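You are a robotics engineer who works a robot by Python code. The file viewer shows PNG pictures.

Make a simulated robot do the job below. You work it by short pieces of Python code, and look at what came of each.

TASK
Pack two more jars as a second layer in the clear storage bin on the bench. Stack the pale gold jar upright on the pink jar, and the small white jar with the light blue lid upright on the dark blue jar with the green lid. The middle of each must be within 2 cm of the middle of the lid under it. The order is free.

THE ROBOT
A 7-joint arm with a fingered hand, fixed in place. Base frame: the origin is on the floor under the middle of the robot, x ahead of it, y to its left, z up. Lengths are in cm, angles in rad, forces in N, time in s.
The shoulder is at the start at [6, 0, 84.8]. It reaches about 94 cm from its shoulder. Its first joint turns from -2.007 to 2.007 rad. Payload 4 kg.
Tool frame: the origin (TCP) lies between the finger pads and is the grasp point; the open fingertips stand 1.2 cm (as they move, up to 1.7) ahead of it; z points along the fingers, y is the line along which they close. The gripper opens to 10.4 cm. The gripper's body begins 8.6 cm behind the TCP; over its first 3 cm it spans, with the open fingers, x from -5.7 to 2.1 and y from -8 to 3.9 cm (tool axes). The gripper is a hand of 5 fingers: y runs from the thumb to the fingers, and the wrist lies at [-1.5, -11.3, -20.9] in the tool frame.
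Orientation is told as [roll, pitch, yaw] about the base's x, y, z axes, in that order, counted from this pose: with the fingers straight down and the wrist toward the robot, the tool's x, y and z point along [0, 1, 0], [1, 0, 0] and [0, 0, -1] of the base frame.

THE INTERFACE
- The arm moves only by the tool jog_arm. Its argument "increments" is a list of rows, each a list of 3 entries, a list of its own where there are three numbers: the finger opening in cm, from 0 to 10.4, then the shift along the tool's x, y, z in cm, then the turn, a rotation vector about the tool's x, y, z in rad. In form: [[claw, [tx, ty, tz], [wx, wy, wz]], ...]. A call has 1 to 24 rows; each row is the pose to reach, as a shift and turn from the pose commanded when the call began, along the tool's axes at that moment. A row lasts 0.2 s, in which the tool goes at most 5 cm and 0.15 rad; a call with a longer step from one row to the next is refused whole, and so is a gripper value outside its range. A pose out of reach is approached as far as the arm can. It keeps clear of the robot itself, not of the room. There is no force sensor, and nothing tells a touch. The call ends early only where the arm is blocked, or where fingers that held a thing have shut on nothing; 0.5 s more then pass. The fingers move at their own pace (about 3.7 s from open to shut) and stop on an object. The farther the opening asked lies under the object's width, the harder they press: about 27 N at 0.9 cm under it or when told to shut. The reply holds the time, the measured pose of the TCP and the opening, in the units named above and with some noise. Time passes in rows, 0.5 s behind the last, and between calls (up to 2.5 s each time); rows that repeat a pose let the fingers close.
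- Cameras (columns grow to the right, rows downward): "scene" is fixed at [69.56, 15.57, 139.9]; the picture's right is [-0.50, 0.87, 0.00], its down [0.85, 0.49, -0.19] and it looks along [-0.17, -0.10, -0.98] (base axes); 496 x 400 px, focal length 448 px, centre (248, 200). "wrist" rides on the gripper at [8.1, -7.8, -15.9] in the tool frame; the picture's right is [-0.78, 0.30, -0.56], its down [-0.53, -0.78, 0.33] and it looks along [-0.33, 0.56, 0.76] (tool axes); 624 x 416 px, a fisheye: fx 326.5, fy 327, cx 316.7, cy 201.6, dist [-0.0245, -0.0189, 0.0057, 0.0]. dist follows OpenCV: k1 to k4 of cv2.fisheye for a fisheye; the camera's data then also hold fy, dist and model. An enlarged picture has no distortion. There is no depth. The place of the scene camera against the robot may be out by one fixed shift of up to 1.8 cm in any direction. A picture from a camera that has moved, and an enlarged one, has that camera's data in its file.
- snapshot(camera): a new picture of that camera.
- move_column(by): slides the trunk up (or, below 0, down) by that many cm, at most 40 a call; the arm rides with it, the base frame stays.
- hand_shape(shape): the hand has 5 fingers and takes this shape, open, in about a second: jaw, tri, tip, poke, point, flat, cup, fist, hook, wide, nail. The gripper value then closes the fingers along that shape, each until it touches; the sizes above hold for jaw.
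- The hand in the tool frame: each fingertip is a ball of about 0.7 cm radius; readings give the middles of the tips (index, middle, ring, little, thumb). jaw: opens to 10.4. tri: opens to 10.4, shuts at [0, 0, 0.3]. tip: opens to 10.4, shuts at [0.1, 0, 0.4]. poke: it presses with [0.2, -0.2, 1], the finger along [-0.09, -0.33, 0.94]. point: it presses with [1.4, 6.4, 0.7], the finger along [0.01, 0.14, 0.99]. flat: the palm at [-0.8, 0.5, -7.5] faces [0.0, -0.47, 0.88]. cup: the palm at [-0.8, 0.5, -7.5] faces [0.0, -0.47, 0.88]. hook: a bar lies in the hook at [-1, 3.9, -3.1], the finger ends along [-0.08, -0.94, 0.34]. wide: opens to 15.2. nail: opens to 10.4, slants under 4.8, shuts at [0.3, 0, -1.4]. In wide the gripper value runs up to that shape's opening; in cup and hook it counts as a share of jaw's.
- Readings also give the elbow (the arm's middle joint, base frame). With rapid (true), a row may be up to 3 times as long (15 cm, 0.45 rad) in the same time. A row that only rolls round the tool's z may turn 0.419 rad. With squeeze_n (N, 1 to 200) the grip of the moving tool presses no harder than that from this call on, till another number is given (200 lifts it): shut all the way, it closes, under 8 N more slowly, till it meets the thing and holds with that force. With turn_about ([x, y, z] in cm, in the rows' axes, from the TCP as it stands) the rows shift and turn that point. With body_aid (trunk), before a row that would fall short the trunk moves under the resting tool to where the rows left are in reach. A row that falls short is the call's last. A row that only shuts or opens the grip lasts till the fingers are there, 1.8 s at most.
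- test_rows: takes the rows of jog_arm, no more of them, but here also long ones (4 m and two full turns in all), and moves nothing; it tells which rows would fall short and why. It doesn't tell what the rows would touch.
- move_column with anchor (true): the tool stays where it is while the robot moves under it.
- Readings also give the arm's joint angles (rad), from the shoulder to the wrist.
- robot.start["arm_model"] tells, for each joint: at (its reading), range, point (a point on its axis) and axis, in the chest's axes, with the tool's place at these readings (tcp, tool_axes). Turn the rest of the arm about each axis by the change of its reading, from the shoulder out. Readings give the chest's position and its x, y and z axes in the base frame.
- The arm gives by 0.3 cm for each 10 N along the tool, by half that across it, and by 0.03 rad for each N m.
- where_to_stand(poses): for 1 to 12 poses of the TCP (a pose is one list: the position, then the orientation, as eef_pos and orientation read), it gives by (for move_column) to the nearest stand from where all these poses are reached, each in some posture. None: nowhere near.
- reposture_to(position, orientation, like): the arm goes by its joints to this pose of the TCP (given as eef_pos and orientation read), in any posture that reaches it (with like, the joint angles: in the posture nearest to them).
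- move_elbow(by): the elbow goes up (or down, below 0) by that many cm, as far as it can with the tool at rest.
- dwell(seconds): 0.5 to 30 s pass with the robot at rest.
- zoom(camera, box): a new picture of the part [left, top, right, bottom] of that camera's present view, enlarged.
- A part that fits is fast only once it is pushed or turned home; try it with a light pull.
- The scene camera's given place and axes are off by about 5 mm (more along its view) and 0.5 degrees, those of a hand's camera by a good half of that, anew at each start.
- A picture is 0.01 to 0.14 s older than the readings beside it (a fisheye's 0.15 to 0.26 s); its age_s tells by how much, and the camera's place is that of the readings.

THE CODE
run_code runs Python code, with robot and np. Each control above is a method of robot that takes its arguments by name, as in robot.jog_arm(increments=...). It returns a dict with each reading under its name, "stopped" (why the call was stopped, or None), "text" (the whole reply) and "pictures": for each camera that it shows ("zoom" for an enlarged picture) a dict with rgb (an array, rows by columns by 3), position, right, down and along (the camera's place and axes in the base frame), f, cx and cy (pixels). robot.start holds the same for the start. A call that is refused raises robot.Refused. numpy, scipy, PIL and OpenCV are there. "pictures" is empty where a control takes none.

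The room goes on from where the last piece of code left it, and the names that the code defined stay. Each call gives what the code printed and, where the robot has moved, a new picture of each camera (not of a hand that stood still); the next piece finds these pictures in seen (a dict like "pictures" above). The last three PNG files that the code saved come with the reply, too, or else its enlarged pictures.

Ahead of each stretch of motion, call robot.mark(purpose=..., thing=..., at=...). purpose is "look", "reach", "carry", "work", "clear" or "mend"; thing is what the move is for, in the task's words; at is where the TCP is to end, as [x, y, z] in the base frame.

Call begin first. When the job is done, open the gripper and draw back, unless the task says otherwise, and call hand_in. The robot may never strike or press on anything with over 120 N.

Request:
begin()

```text
The code runs in /workdir/runs/start0.
t: 0.0
eef_pos: [65.44, -11.66, 78.2]
orientation: [0.0, 0.001, -0.001]
opening: 10.35
shape: jaw
fingertips: [[0.6, 5.82, 0.29], [-1.09, 5.86, 0.42], [-2.8, 5.88, -0.03], [-4.26, 5.72, -1.93], [0.0, -5.84, 0.11]]
joint angles: [0.545, 0.581, 0.4, 1.477, -0.108, 0.49, -0.197]
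elbow: [22.56, -10.11, 113.92]
trunk travel left (down, up): [-42.8, 56.2]
chest position: [0.1, 0.01, 84.79]
chest axes: [[1.0, 0.0, -0.0016], [0.0, 1.0, -0.0001], [0.0016, 0.0001, 1.0]]
at 0 s; pictures: scene, wrist
```

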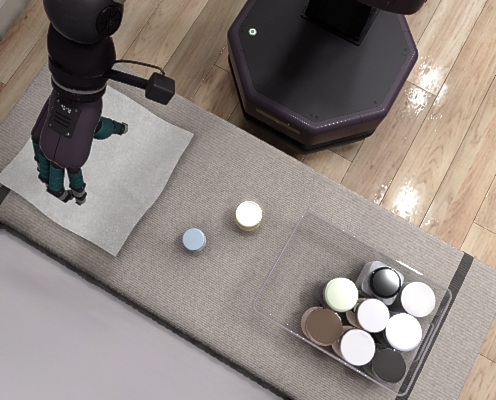

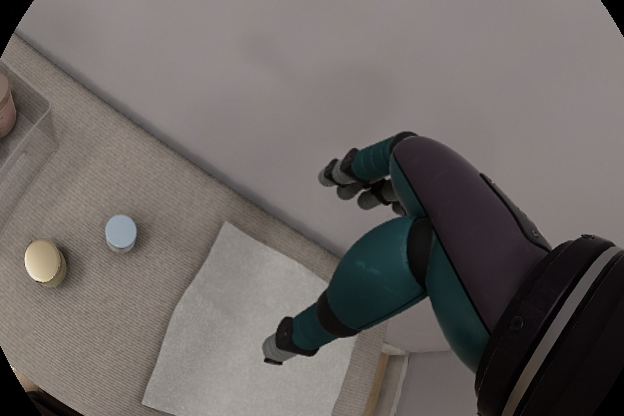

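```python
from PIL import Image
import cv2, json
print(robot.start.keys())
for k,p in robot.start['pictures'].items():
    print(k,{a:b for a,b in p.items() if a!='rgb'})
print(robot.start['arm_model'])
z1=robot.zoom(camera='scene',box=[280,240,460,400])
z2=robot.zoom(camera='scene',box=[170,180,280,270])
for z in (z1,z2):
    p=z['pictures']['zoom']; print(p['rgb'].shape,{a:b for a,b in p.items() if a!='rgb'})
z3=robot.zoom(camera='wrist',box=[0,190,160,310])
p=z3['pictures']['zoom']; print(p['rgb'].shape,{a:b for a,b in p.items() if a!='rgb'})
```

```text
dict_keys(['stopped', 'text', 't', 'eef_pos', 'orientation', 'opening', 'shape', 'fingertips', 'joint angles', 'elbow', 'trunk travel left (down, up)', 'chest position', 'chest axes', 'pictures', 'arm_model'])
scene {'position': array([ 69.56,  15.57, 139.9 ]), 'right': array([-0.4988,  0.8667,  0.    ]), 'down': array([ 0.8503,  0.4893, -0.1939]), 'along': array([-0.168 , -0.0967, -0.981 ]), 'f': 447.5, 'cx': 248.0, 'cy': 200.0, 'age_s': 0.054}
wrist {'position': array([57.7 , -3.54, 94.21]), 'right': array([ 0.2966, -0.7765,  0.556 ]), 'down': array([-0.7768, -0.5347, -0.3324]), 'along': array([ 0.5555, -0.3333, -0.7618]), 'f': 326.5, 'cx': 316.7, 'cy': 201.6, 'fy': 327.0, 'dist': array([-0.0245, -0.0189,  0.0057,  0.    ]), 'model': 'fisheye', 'age_s': 0.194}
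{'at': [0.54437, 0.58085, 0.39968, 1.47725, -0.10804, 0.49114, -0.19652], 'range': [[-1.95477, 1.95477], [-0.31416, 2.70526], [-2.56563, 2.56563], [0.03491, 2.6529], [-2.86234, 2.86234], [-2.00713, 2.00713], [-3.00197, 3.00197]], 'point': [[5.88, 0.0, -9.98], [5.86, 0.0, 0.02], [10.78, -2.99, 8.81], [22.25, -9.95, 29.31], [32.34, -10.98, 24.56], [53.79, -13.18, 14.47], [58.01, -13.18, 8.89]], 'axis': [[0.0016, 0.0001, -1.0], [0.5178, 0.8555, 0.0009], [0.4681, -0.2842, 0.8367], [0.1984, 0.9565, 0.2139], [0.9011, -0.0921, -0.4238], [0.1556, 0.9808, 0.1178], [0.6036, 0.0, -0.7973]], 'slides': [False, False, False, False, False, False, False], 'tcp': [65.18, -11.68, -6.42], 'tool_axes': [[0.0, 1.0, 0.0], [1.0, 0.0, 0.0023], [0.0023, 0.0, -1.0]]}
(400, 496, 3) {'position': array([ 69.56,  15.57, 139.9 ]), 'right': array([-0.4988,  0.8667,  0.    ]), 'down': array([ 0.8503,  0.4893, -0.1939]), 'along': array([-0.168 , -0.0967, -0.981 ]), 'f': 1118.8, 'cx': -57.0, 'cy': -100.0, 'age_s': 0.054}
(400, 496, 3) {'position': array([ 69.56,  15.57, 139.9 ]), 'right': array([-0.4988,  0.8667,  0.    ]), 'down': array([ 0.8503,  0.4893, -0.1939]), 'along': array([-0.168 , -0.0967, -0.981 ]), 'f': 1988.9, 'cx': 350.2, 'cy': 88.9, 'age_s': 0.054}
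(624, 624, 3) {'position': array([57.7 , -3.54, 94.21]), 'right': array([ 0.2966, -0.7765,  0.556 ]), 'down': array([-0.7768, -0.5347, -0.3324]), 'along': array([ 0.5555, -0.3333, -0.7618]), 'f': 513.3, 'cx': 893.3, 'cy': 174.1, 'age_s': 0.194}
at 0 s; pictures: 002_zoom.png, 003_zoom.png, 004_zoom.png
```

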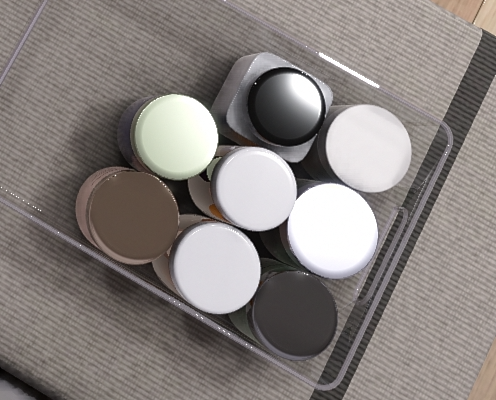

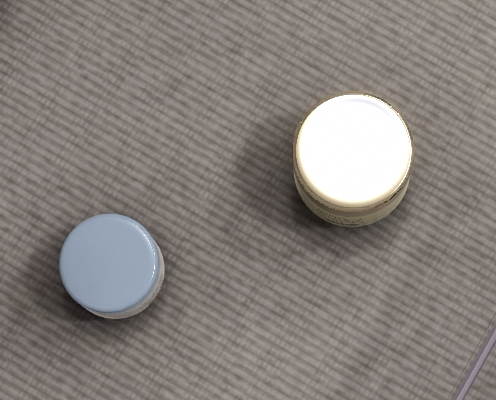

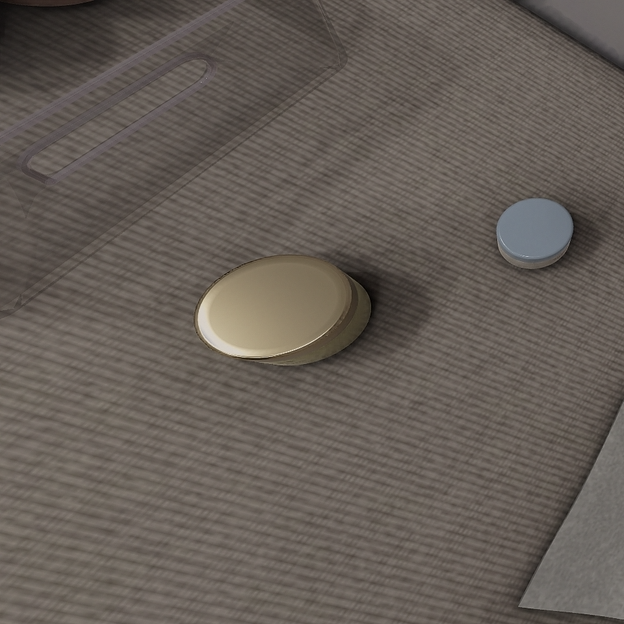

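```python
def ray(p,u,v):
    if p.get('model')=='fisheye':
        K=np.array([[p['f'],0,p['cx']],[0,p['fy'],p['cy']],[0,0,1]])
        x,y=cv2.fisheye.undistortPoints(np.array([[[u,v]]],float),K,np.array(p['dist']))[0,0]
    else:
        x=(u-p['cx'])/p['f']; y=(v-p['cy'])/p.get('fy',p['f'])
    d=x*np.array(p['right'])+y*np.array(p['down'])+np.array(p['along'])
    return np.array(p['position'],float), d/np.linalg.norm(d)
def proj(p,X):
    X=np.atleast_2d(X)-np.array(p['position'])
    c=np.stack([X@p['right'],X@p['down'],X@p['along']],1)
    if p.get('model')=='fisheye':
        r=np.hypot(c[:,0],c[:,1]); th=np.arctan2(r,c[:,2]); k=p['dist']
        td=th*(1+k[0]*th**2+k[1]*th**4+k[2]*th**6+k[3]*th**8)
        return np.stack([p['cx']+p['f']*td*c[:,0]/r,p['cy']+p['fy']*td*c[:,1]/r],1)
    return np.stack([p['cx']+p['f']*c[:,0]/c[:,2],p['cy']+p.get('fy',p['f'])*c[:,1]/c[:,2]],1)
def tri(rays):
    A=np.zeros((3,3));b=np.zeros(3)
    for o,d in rays:
        M=np.eye(3)-np.outer(d,d);A+=M;b+=M@o
    X=np.linalg.solve(A,b)
    return X,[np.linalg.norm(np.cross(X-o,d)) for o,d in rays]
def atz(p,u,v,z):
    o,d=ray(p,u,v); return o+d*(z-o[2])/d[2]
Z1,Z2,Z3=[z['pictures']['zoom'] for z in (z1,z2,z3)]
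S0=robot.start['pictures']['scene'];W0=robot.start['pictures']['wrist']
print('gold',tri([ray(Z2,353.5,150),ray(Z3,273,305)]))
print('blue',tri([ray(Z2,109,262),ray(Z3,535,228)]))
print('cloth',tri([ray(S0,117,255),ray(W0,226,222)]), tri([ray(S0,193,133),ray(W0,143,403)]))
Z4=robot.zoom(camera='wrist',box=[0,40,100,180])['pictures']['zoom']
Z5=robot.zoom(camera='scene',box=[290,270,380,355])['pictures']['zoom']
Z6=robot.zoom(camera='scene',box=[240,200,360,320])['pictures']['zoom']
for p in (Z4,Z5,Z6): print({a:b for a,b in p.items() if a!='rgb'})
```

```text
gold (array([57.48726685,  8.60909747, 55.09481908]), [np.float64(0.19975250180968085), np.float64(0.1997525018096827)])
blue (array([66.74391354,  1.74512501, 53.70577215]), [np.float64(0.1055314169834983), np.float64(0.10553141698350155)])
cloth (array([ 76.86700754, -10.11493635,  51.2110782 ]), [np.float64(0.06547487704683547), np.float64(0.06547487704685642)]) (array([48.53207394, -9.77865781, 52.85026951]), [np.float64(0.3696772655834963), np.float64(0.3696772655834872)])
{'position': array([57.7 , -3.54, 94.21]), 'right': array([ 0.2966, -0.7765,  0.556 ]), 'down': array([-0.7768, -0.5347, -0.3324]), 'along': array([ 0.5555, -0.3333, -0.7618]), 'f': 302.2, 'cx': 647.9, 'cy': 647.9, 'age_s': 0.194}
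{'position': array([ 69.56,  15.57, 139.9 ]), 'right': array([-0.4988,  0.8667,  0.    ]), 'down': array([ 0.8503,  0.4893, -0.1939]), 'along': array([-0.168 , -0.0967, -0.981 ]), 'f': 2105.9, 'cx': -161.4, 'cy': -329.4, 'age_s': 0.054}
{'position': array([ 69.56,  15.57, 139.9 ]), 'right': array([-0.4988,  0.8667,  0.    ]), 'down': array([ 0.8503,  0.4893, -0.1939]), 'along': array([-0.168 , -0.0967, -0.981 ]), 'f': 1491.7, 'cx': 74.7, 'cy': 0.0, 'age_s': 0.054}
at 0 s; pictures: 005_zoom.png, 006_zoom.png, 007_zoom.png
```

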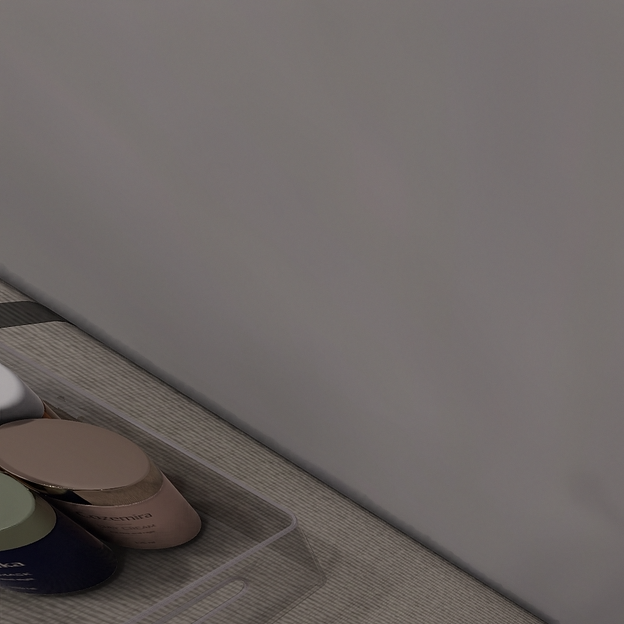

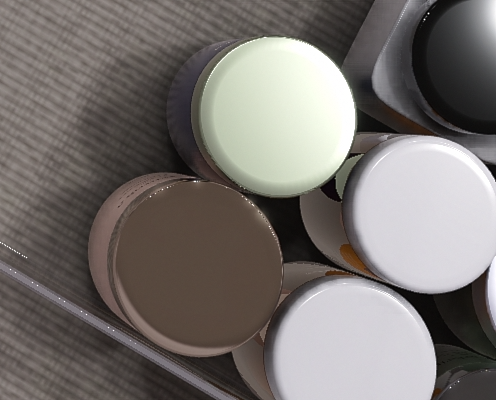

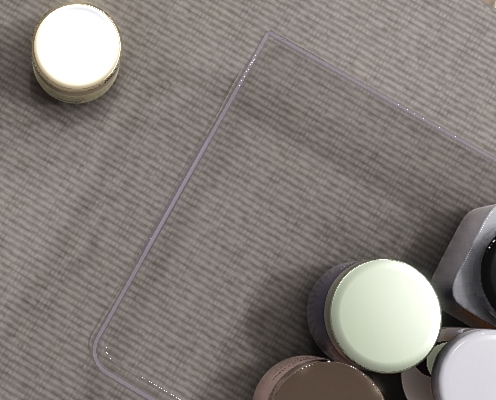

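```python
def show(p,name,box=None,s=2,pts=None,gain=1.0):
    im=p['rgb']
    if box is None: box=[0,0,im.shape[1],im.shape[0]]
    im=np.clip(im[box[1]:box[3],box[0]:box[2]].astype(float)*gain,0,255).astype(np.uint8)
    im=cv2.resize(im,None,fx=s,fy=s,interpolation=cv2.INTER_CUBIC)
    if pts is not None:
        for (u,v) in pts:
            cv2.circle(im,(int(round((u-box[0])*s)),int(round((v-box[1])*s))),1,(255,0,0),-1)
    Image.fromarray(im).save(name)
def circ(c,r,n=48):
    a=np.linspace(0,2*np.pi,n,endpoint=False)
    return np.array(c)+np.stack([r*np.cos(a),r*np.sin(a),0*a],1)
print('pink',tri([ray(Z5,200,263),ray(Z4,72,454)]))
print('bin corner',tri([ray(Z6,95,358),ray(Z4,295,517)]),tri([ray(Z6,268,34),ray(Z3,0,312)]))
show(Z4,'a.png',[0,330,330,624],3,gain=1.6)
show(Z3,'b.png',[170,170,600,400],2,gain=1.4)
show(Z2,'c.png',None,2)
```

```text
pink (array([68.6355213, 30.5615211, 57.5172933]), [np.float64(0.24164951186886877), np.float64(0.24164951186889333)])
bin corner (array([72.00408398, 17.95908159, 60.56400515]), [np.float64(0.22033428145274875), np.float64(0.22033428145274964)]) (array([52.11958655, 17.52709622, 51.64069005]), [np.float64(1.678450558858305), np.float64(1.6784505588583085)])
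at 0 s; pictures: a.png, b.png, c.png
```

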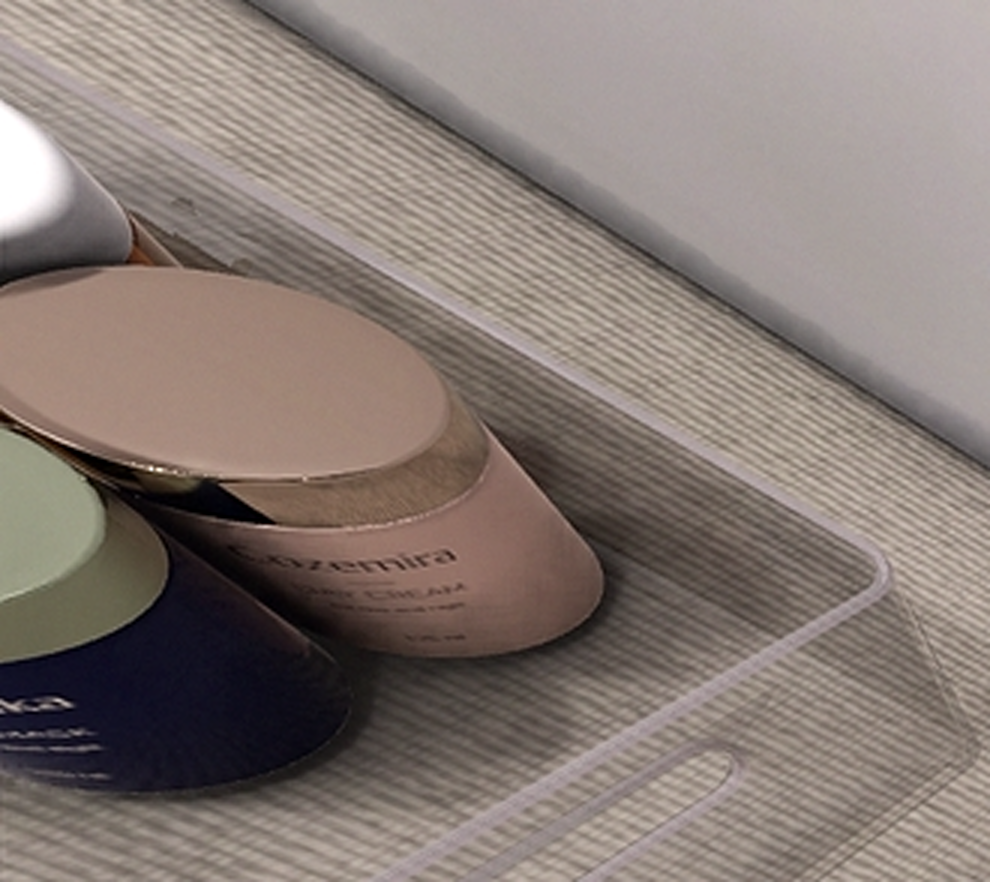

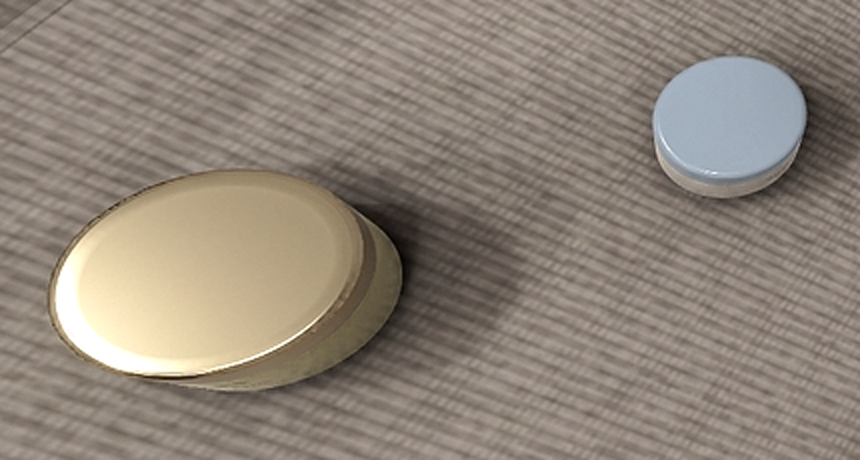

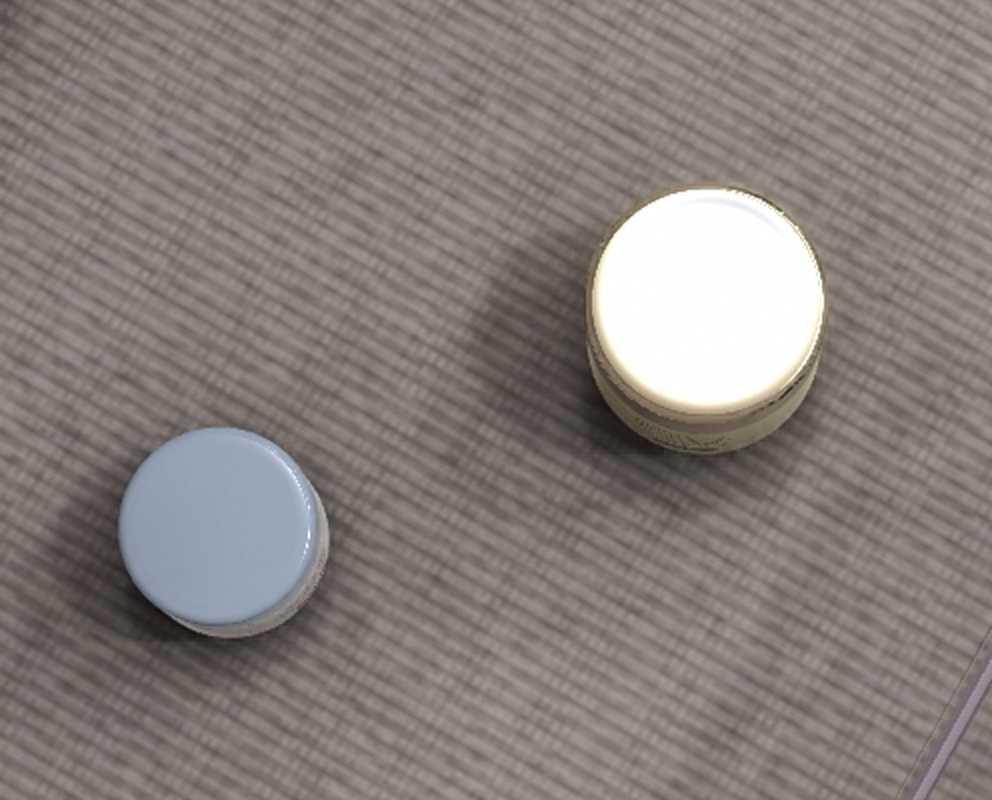

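```python
from scipy.spatial.transform import Rotation as Rot
R0=np.array([[0,1,0],[1,0,0],[0,0,-1.]]).T
def Rof(o): return Rot.from_euler('xyz',o).as_matrix()@R0
def tips(r): return np.array(r['eef_pos'])+np.array(r['fingertips'])@Rof(r['orientation']).T
T=tips(robot.start);print(T)
def ballpts(p,C,r=0.7):
    out=[]
    for c in C:
        d=c-p['position'];d/=np.linalg.norm(d);a=np.cross(d,[0,0,1.]);a/=np.linalg.norm(a);b=np.cross(d,a)
        t=np.linspace(0,2*np.pi,24,endpoint=False)
        out.append(proj(p,c+r*(np.outer(np.cos(t),a)+np.outer(np.sin(t),b))))
    return np.vstack(out)
Zh=robot.zoom(camera='scene',box=[25,105,145,215])['pictures']['zoom']
show(Zh,'a.png',None,2,ballpts(Zh,T),gain=1.5)
Zw=robot.zoom(camera='wrist',box=[230,120,450,380])['pictures']['zoom']
show(Zw,'b.png',None,1.6,ballpts(Zw,T),gain=1.5)
Z7=robot.zoom(camera='scene',box=[320,270,440,390])['pictures']['zoom']
show(Z7,'c.png',None,2,gain=1.3)
```

```text
[[ 71.26030418 -11.06582001  77.90418015]
 [ 71.29848414 -12.75585903  77.77414021]
 [ 71.31722412 -14.46587863  78.22411999]
 [ 71.15766428 -15.9257198   80.12427904]
 [ 59.59989584 -11.65415989  78.09584005]]
at 0 s; pictures: a.png, b.png, c.png
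```

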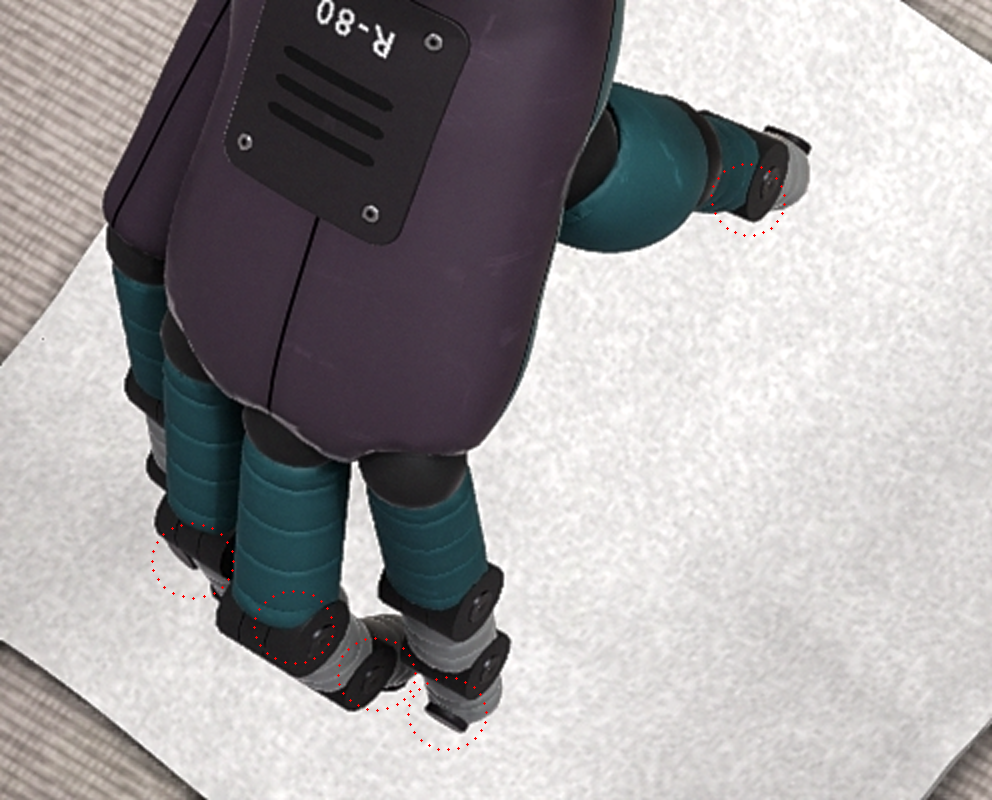

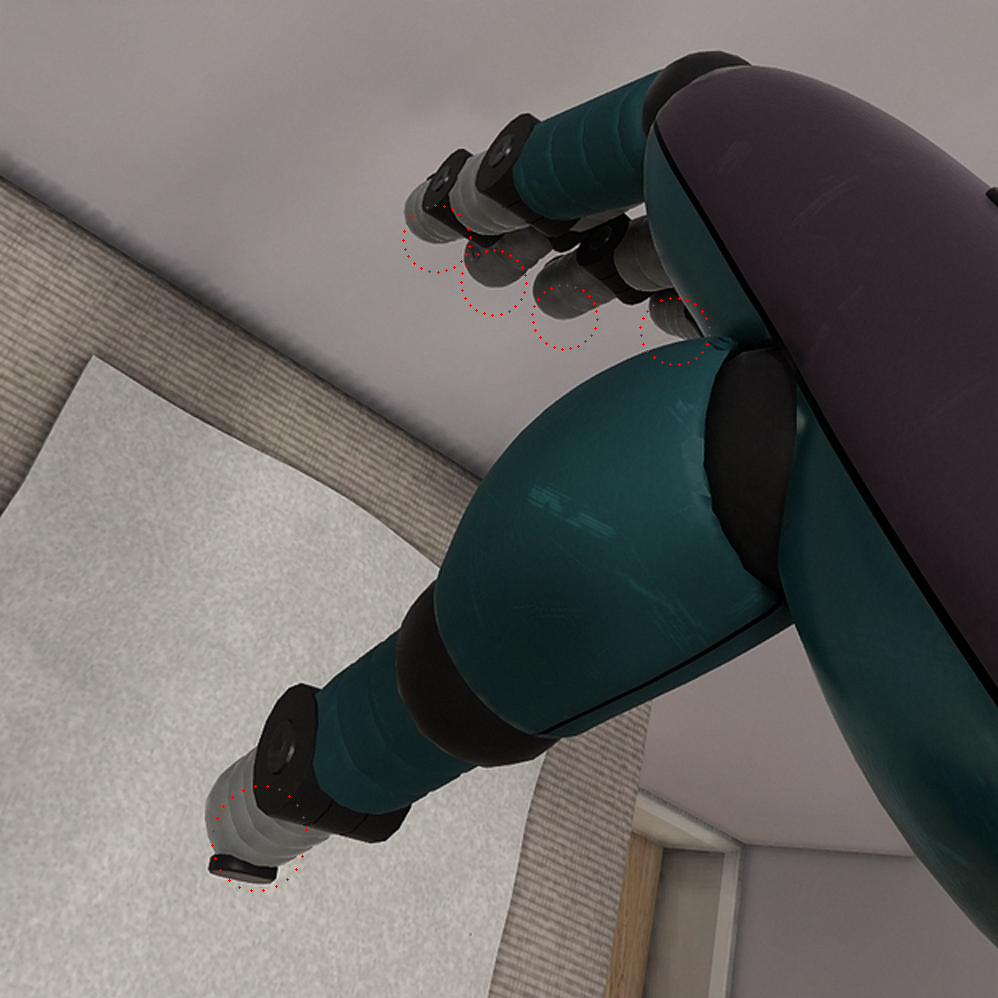

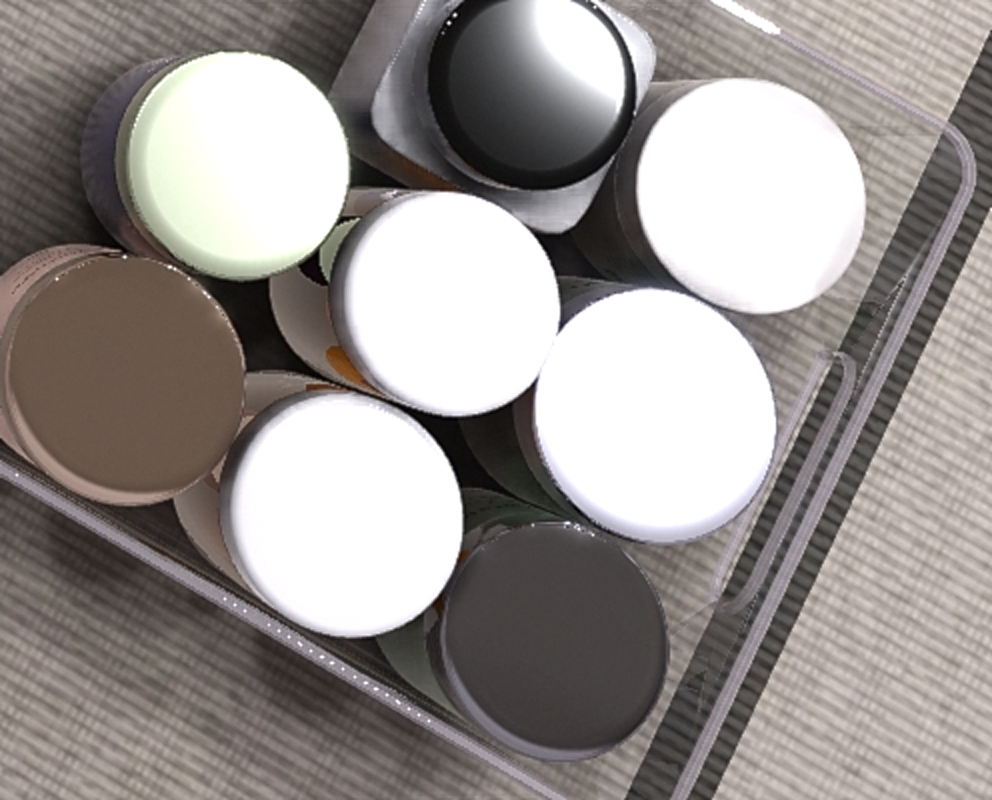

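```python
from scipy.interpolate import CubicSpline, PchipInterpolator
cmd={'p':np.array(robot.start['eef_pos'],float),'o':np.zeros(3),'g':10.4}
def mkrows(poses):
    Rc=Rof(cmd['o']);rows=[]
    for p,o,g in poses:
        rows.append([float(g),(Rc.T@(np.array(p)-cmd['p'])).tolist(),Rot.from_matrix(Rc.T@Rof(o)).as_rotvec().tolist()])
    return rows
def path(wps,n):
    # wps: list of (pos, rpy, opening); smooth ease-in/out through them
    A=np.array([np.r_[cmd['p'],cmd['o'],cmd['g']]]+[np.r_[p,o,g] for p,o,g in wps],float)
    s=np.r_[0,np.cumsum(np.linalg.norm(np.diff(A[:,:3],axis=0),axis=1)+1e-6)]
    f=PchipInterpolator(s,A)
    t=np.arange(1,n+1)/n
    P=f(s[-1]*(0.5-0.5*np.cos(np.pi*t)))
    return [(q[:3],q[3:6],float(np.clip(q[6],0,10.4))) for q in P]
def steps(poses):
    P=np.array([cmd['p']]+[p for p,o,g in poses]);O=np.array([cmd['o']]+[o for p,o,g in poses])
    return np.linalg.norm(np.diff(P,axis=0),axis=1).max(),np.linalg.norm(np.diff(O,axis=0),axis=1).max()
def go(poses,**kw):
    r=robot.jog_arm(increments=mkrows(poses),**kw)
    cmd['p'],cmd['o'],cmd['g']=np.array(poses[-1][0],float),np.array(poses[-1][1],float),poses[-1][2]
    print('stopped:',r['stopped']);print(r['text'])
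    return r
P=path([([57.3,8.4,66],[0,0,0.5],8.0)],12)
print(steps(P));print(robot.test_rows(increments=mkrows(P))['text'])
for yaw in (-1.05,-0.8,0.5,0.8,1.2,1.57):
    print(yaw,robot.test_rows(increments=mkrows([([57.3,8.4,66],[0,0,0.5],8),([57.3,8.4,53.5],[0,0,0.5],8),([57.3,8.4,67],[0,0,0.5],8),([68.5,30.5,67],[0,0,yaw],8),([68.5,30.5,60.5],[0,0,yaw],8),([68.5,30.5,67],[0,0,yaw],8),([66.7,1.7,64],[0,0,yaw/2],8),([66.7,1.7,52],[0,0,yaw/2],8)]))['text'])
```

```text
(np.float64(3.2157763814088773), np.float64(0.06470476127563021))
every row is in reach
fingertips at the last pose, as now bent (base frame): [[62.0, 11.7, 65.7], [62.9, 10.3, 65.6], [63.7, 8.8, 66.0], [64.3, 7.3, 67.9], [52.0, 5.6, 65.8]]
-1.05 every row is in reach
fingertips at the last pose, as now bent (base frame): [[71.9, -0.7, 51.7], [71.2, -2.2, 51.6], [70.3, -3.7, 52.0], [69.4, -4.9, 53.9], [61.5, 4.6, 51.8]]
-0.8 every row is in reach
fingertips at the last pose, as now bent (base frame): [[72.2, 0.0, 51.7], [71.6, -1.6, 51.6], [71.0, -3.2, 52.0], [70.2, -4.5, 53.9], [61.2, 4.0, 51.8]]
0.5 every row is in reach
fingertips at the last pose, as now bent (base frame): [[72.1, 3.7, 51.7], [72.6, 2.1, 51.6], [73.0, 0.4, 52.0], [73.2, -1.1, 53.9], [60.9, 0.2, 51.8]]
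0.8 every row is in reach
fingertips at the last pose, as now bent (base frame): [[71.7, 4.5, 51.7], [72.5, 3.0, 51.6], [73.1, 1.4, 52.0], [73.5, -0.1, 53.9], [61.2, -0.6, 51.8]]
1.2 every row is in reach
fingertips at the last pose, as now bent (base frame): [[71.1, 5.5, 51.7], [72.1, 4.1, 51.6], [73.1, 2.7, 52.0], [73.7, 1.4, 53.9], [61.7, -1.6, 51.8]]
1.57 every row is in reach
fingertips at the last pose, as now bent (base frame): [[70.3, 6.2, 51.7], [71.6, 5.1, 51.6], [72.8, 3.9, 52.0], [73.7, 2.7, 53.9], [62.4, -2.5, 51.8]]
at 0 s; pictures: scene, wrist
```

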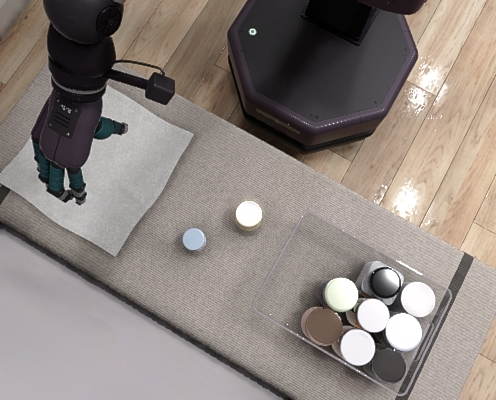

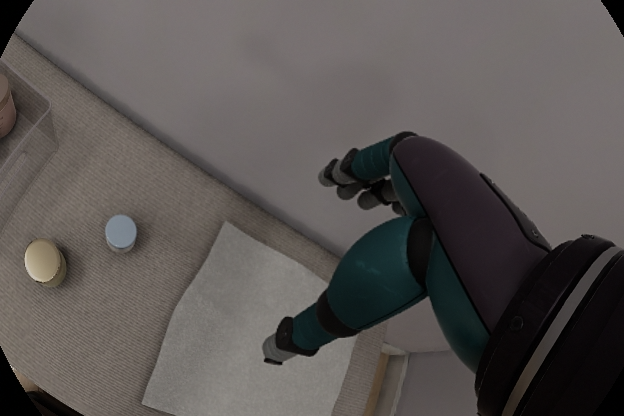

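```python
Rs=Rof(robot.start['orientation']);ps=np.array(robot.start['eef_pos'])
camT={k:Rs.T@W0[k] for k in('right','down','along')};camT['position']=Rs.T@(W0['position']-ps)
print(camT)
def wcam(p,o):
    R=Rof(o);c={k:v for k,v in W0.items() if k!='rgb'}
    for k in('right','down','along'):c[k]=R@camT[k]
    c['position']=np.array(p)+R@camT['position'];return c
X=np.array([[57.5,8.6,55],[66.7,1.7,53.7],[68.6,30.6,57.5],[62.3,30.3,59],[69,37,60],[56,36,62]])
for z in(63,66):
  for yaw in(0,0.3,0.5,0.8,1.0,1.2):
    print(z,yaw,proj(wcam([57.3,8.4,z],[0,0,yaw]),X).round().astype(int).tolist())
```

```text
{'right': array([-0.77620301,  0.2968202 , -0.5562971 ]), 'down': array([-0.53547653, -0.77593212,  0.3331761 ]), 'along': array([-0.33274433,  0.55659454,  0.76124379]), 'position': array([  8.11225594,  -7.76412225, -16.00224388])}
63 0 [[256, 277], [341, 231], [125, 33], [79, 61], [90, -15], [-18, 57]]
63 0.3 [[257, 277], [353, 262], [195, 25], [148, 34], [174, -27], [64, -2]]
63 0.5 [[258, 277], [357, 284], [239, 31], [194, 30], [226, -21], [121, -20]]
63 0.8 [[259, 278], [356, 317], [299, 52], [257, 39], [297, 3], [202, -24]]
63 1.0 [[259, 278], [350, 338], [334, 74], [296, 53], [338, 27], [252, -15]]
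63 1.2 [[260, 278], [342, 358], [365, 99], [331, 73], [375, 55], [298, 2]]
66 0 [[243, 282], [324, 238], [121, 54], [79, 85], [86, 8], [-12, 83]]
66 0.3 [[244, 282], [335, 267], [186, 45], [142, 57], [166, -6], [62, 25]]
66 0.5 [[244, 282], [339, 288], [228, 49], [185, 51], [216, -2], [115, 5]]
66 0.8 [[245, 282], [338, 318], [286, 68], [245, 58], [284, 19], [192, -2]]
66 1.0 [[246, 282], [332, 338], [320, 88], [282, 70], [325, 41], [240, 5]]
66 1.2 [[246, 283], [324, 357], [350, 112], [315, 88], [361, 68], [284, 19]]
at 0 s; pictures: none, as the robot has not moved
```

```python
robot.mark(purpose='reach',thing='pale gold jar',at=[57.2,8.6,54.0])
r=robot.hand_shape(shape='tri');print(r['text'])
P=path([([57.0,8.5,64.5],[0,0,0.9],8.2)],12);print(steps(P))
r1=go(P)
```

```text
t: 0.9
eef_pos: [65.43, -11.7, 78.23]
orientation: [0.0, 0.001, -0.001]
opening: 10.22
shape: tri
fingertips: [[0.9, 5.81, 0.33], [-0.96, 5.87, 0.38], [-2.5, -0.75, -4.97], [-3.71, -0.9, -5.72], [0.0, -5.84, 0.11]]
joint angles: [0.545, 0.581, 0.4, 1.477, -0.108, 0.494, -0.197]
elbow: [21.97, -9.96, 114.13]
trunk travel left (down, up): [-42.8, 56.2]
chest position: [0.09, 0.01, 84.79]
chest axes: [[1.0, 0.0, -0.0016], [0.0, 1.0, -0.0001], [0.0016, 0.0001, 1.0]]
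(np.float64(3.338036294222), np.float64(0.11646857029613439))
stopped: None
t: 4.8
eef_pos: [57.03, 8.48, 64.45]
orientation: [0.002, 0.006, 0.899]
opening: 8.83
shape: tri
fingertips: [[0.72, 4.88, 0.54], [-0.87, 4.78, 0.4], [-2.51, -0.7, -5.55], [-3.7, -0.77, -6.14], [0.02, -4.89, 0.3]]
joint angles: [0.637, 0.881, 0.843, 1.742, -0.211, 0.354, -0.848]
elbow: [27.5, -15.82, 107.33]
joints allow a turn about the tool's z of: [4.189, -2.793]
trunk travel left (down, up): [-42.8, 56.2]
chest position: [0.1, 0.03, 84.79]
chest axes: [[1.0, 0.0, -0.0017], [0.0, 1.0, -0.0002], [0.0017, 0.0002, 1.0]]
at 5 s; pictures: scene, wrist
```

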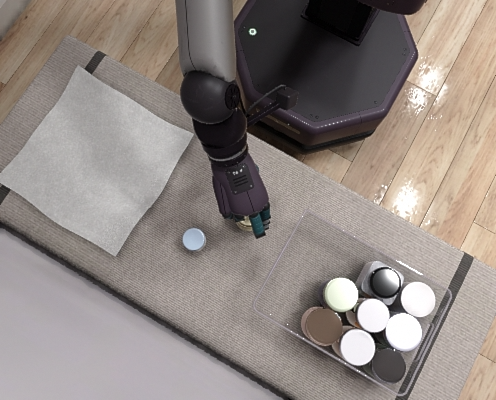

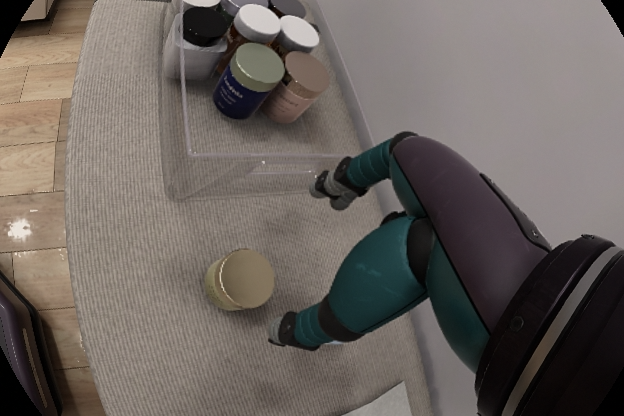

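```python
W1=seen['wrist'];S1=seen['scene']
za=robot.zoom(camera='wrist',box=[200,0,340,130]);Y1=za['pictures']['zoom']
Y2=robot.zoom(camera='wrist',box=[195,235,290,325])['pictures']['zoom']
Y3=robot.zoom(camera='wrist',box=[160,110,380,360])['pictures']['zoom']
print(za['text'])
for p in (W1,Y1,Y2,Y3): print({a:b for a,b in p.items() if a!='rgb'})
show(Y1,'a.png',None,2,gain=1.4);show(Y2,'b.png',None,1.5,gain=1.4);show(Y3,'c.png',None,2,gain=1.4)
```

```text
3.52 times; it has an f, cx and cy of its own
{'position': array([45.89,  7.35, 80.59]), 'right': array([ 0.7939, -0.2508,  0.5539]), 'down': array([-0.068 , -0.9418, -0.3291]), 'along': array([ 0.6042,  0.2236, -0.7648]), 'f': 326.5, 'cx': 316.7, 'cy': 201.6, 'fy': 327.0, 'dist': array([-0.0245, -0.0189,  0.0057,  0.    ]), 'model': 'fisheye', 'age_s': 0.187}
{'position': array([45.89,  7.35, 80.59]), 'right': array([ 0.7939, -0.2508,  0.5539]), 'down': array([-0.068 , -0.9418, -0.3291]), 'along': array([ 0.6042,  0.2236, -0.7648]), 'f': 1148.6, 'cx': 519.1, 'cy': 880.4, 'age_s': 0.187}
{'position': array([45.89,  7.35, 80.59]), 'right': array([ 0.7939, -0.2508,  0.5539]), 'down': array([-0.068 , -0.9418, -0.3291]), 'along': array([ 0.6042,  0.2236, -0.7648]), 'f': 1867.3, 'cx': 777.3, 'cy': -177.4, 'age_s': 0.187}
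{'position': array([45.89,  7.35, 80.59]), 'right': array([ 0.7939, -0.2508,  0.5539]), 'down': array([-0.068 , -0.9418, -0.3291]), 'along': array([ 0.6042,  0.2236, -0.7648]), 'f': 688.7, 'cx': 438.6, 'cy': 218.0, 'age_s': 0.187}
at 5 s; pictures: a.png, b.png, c.png
```

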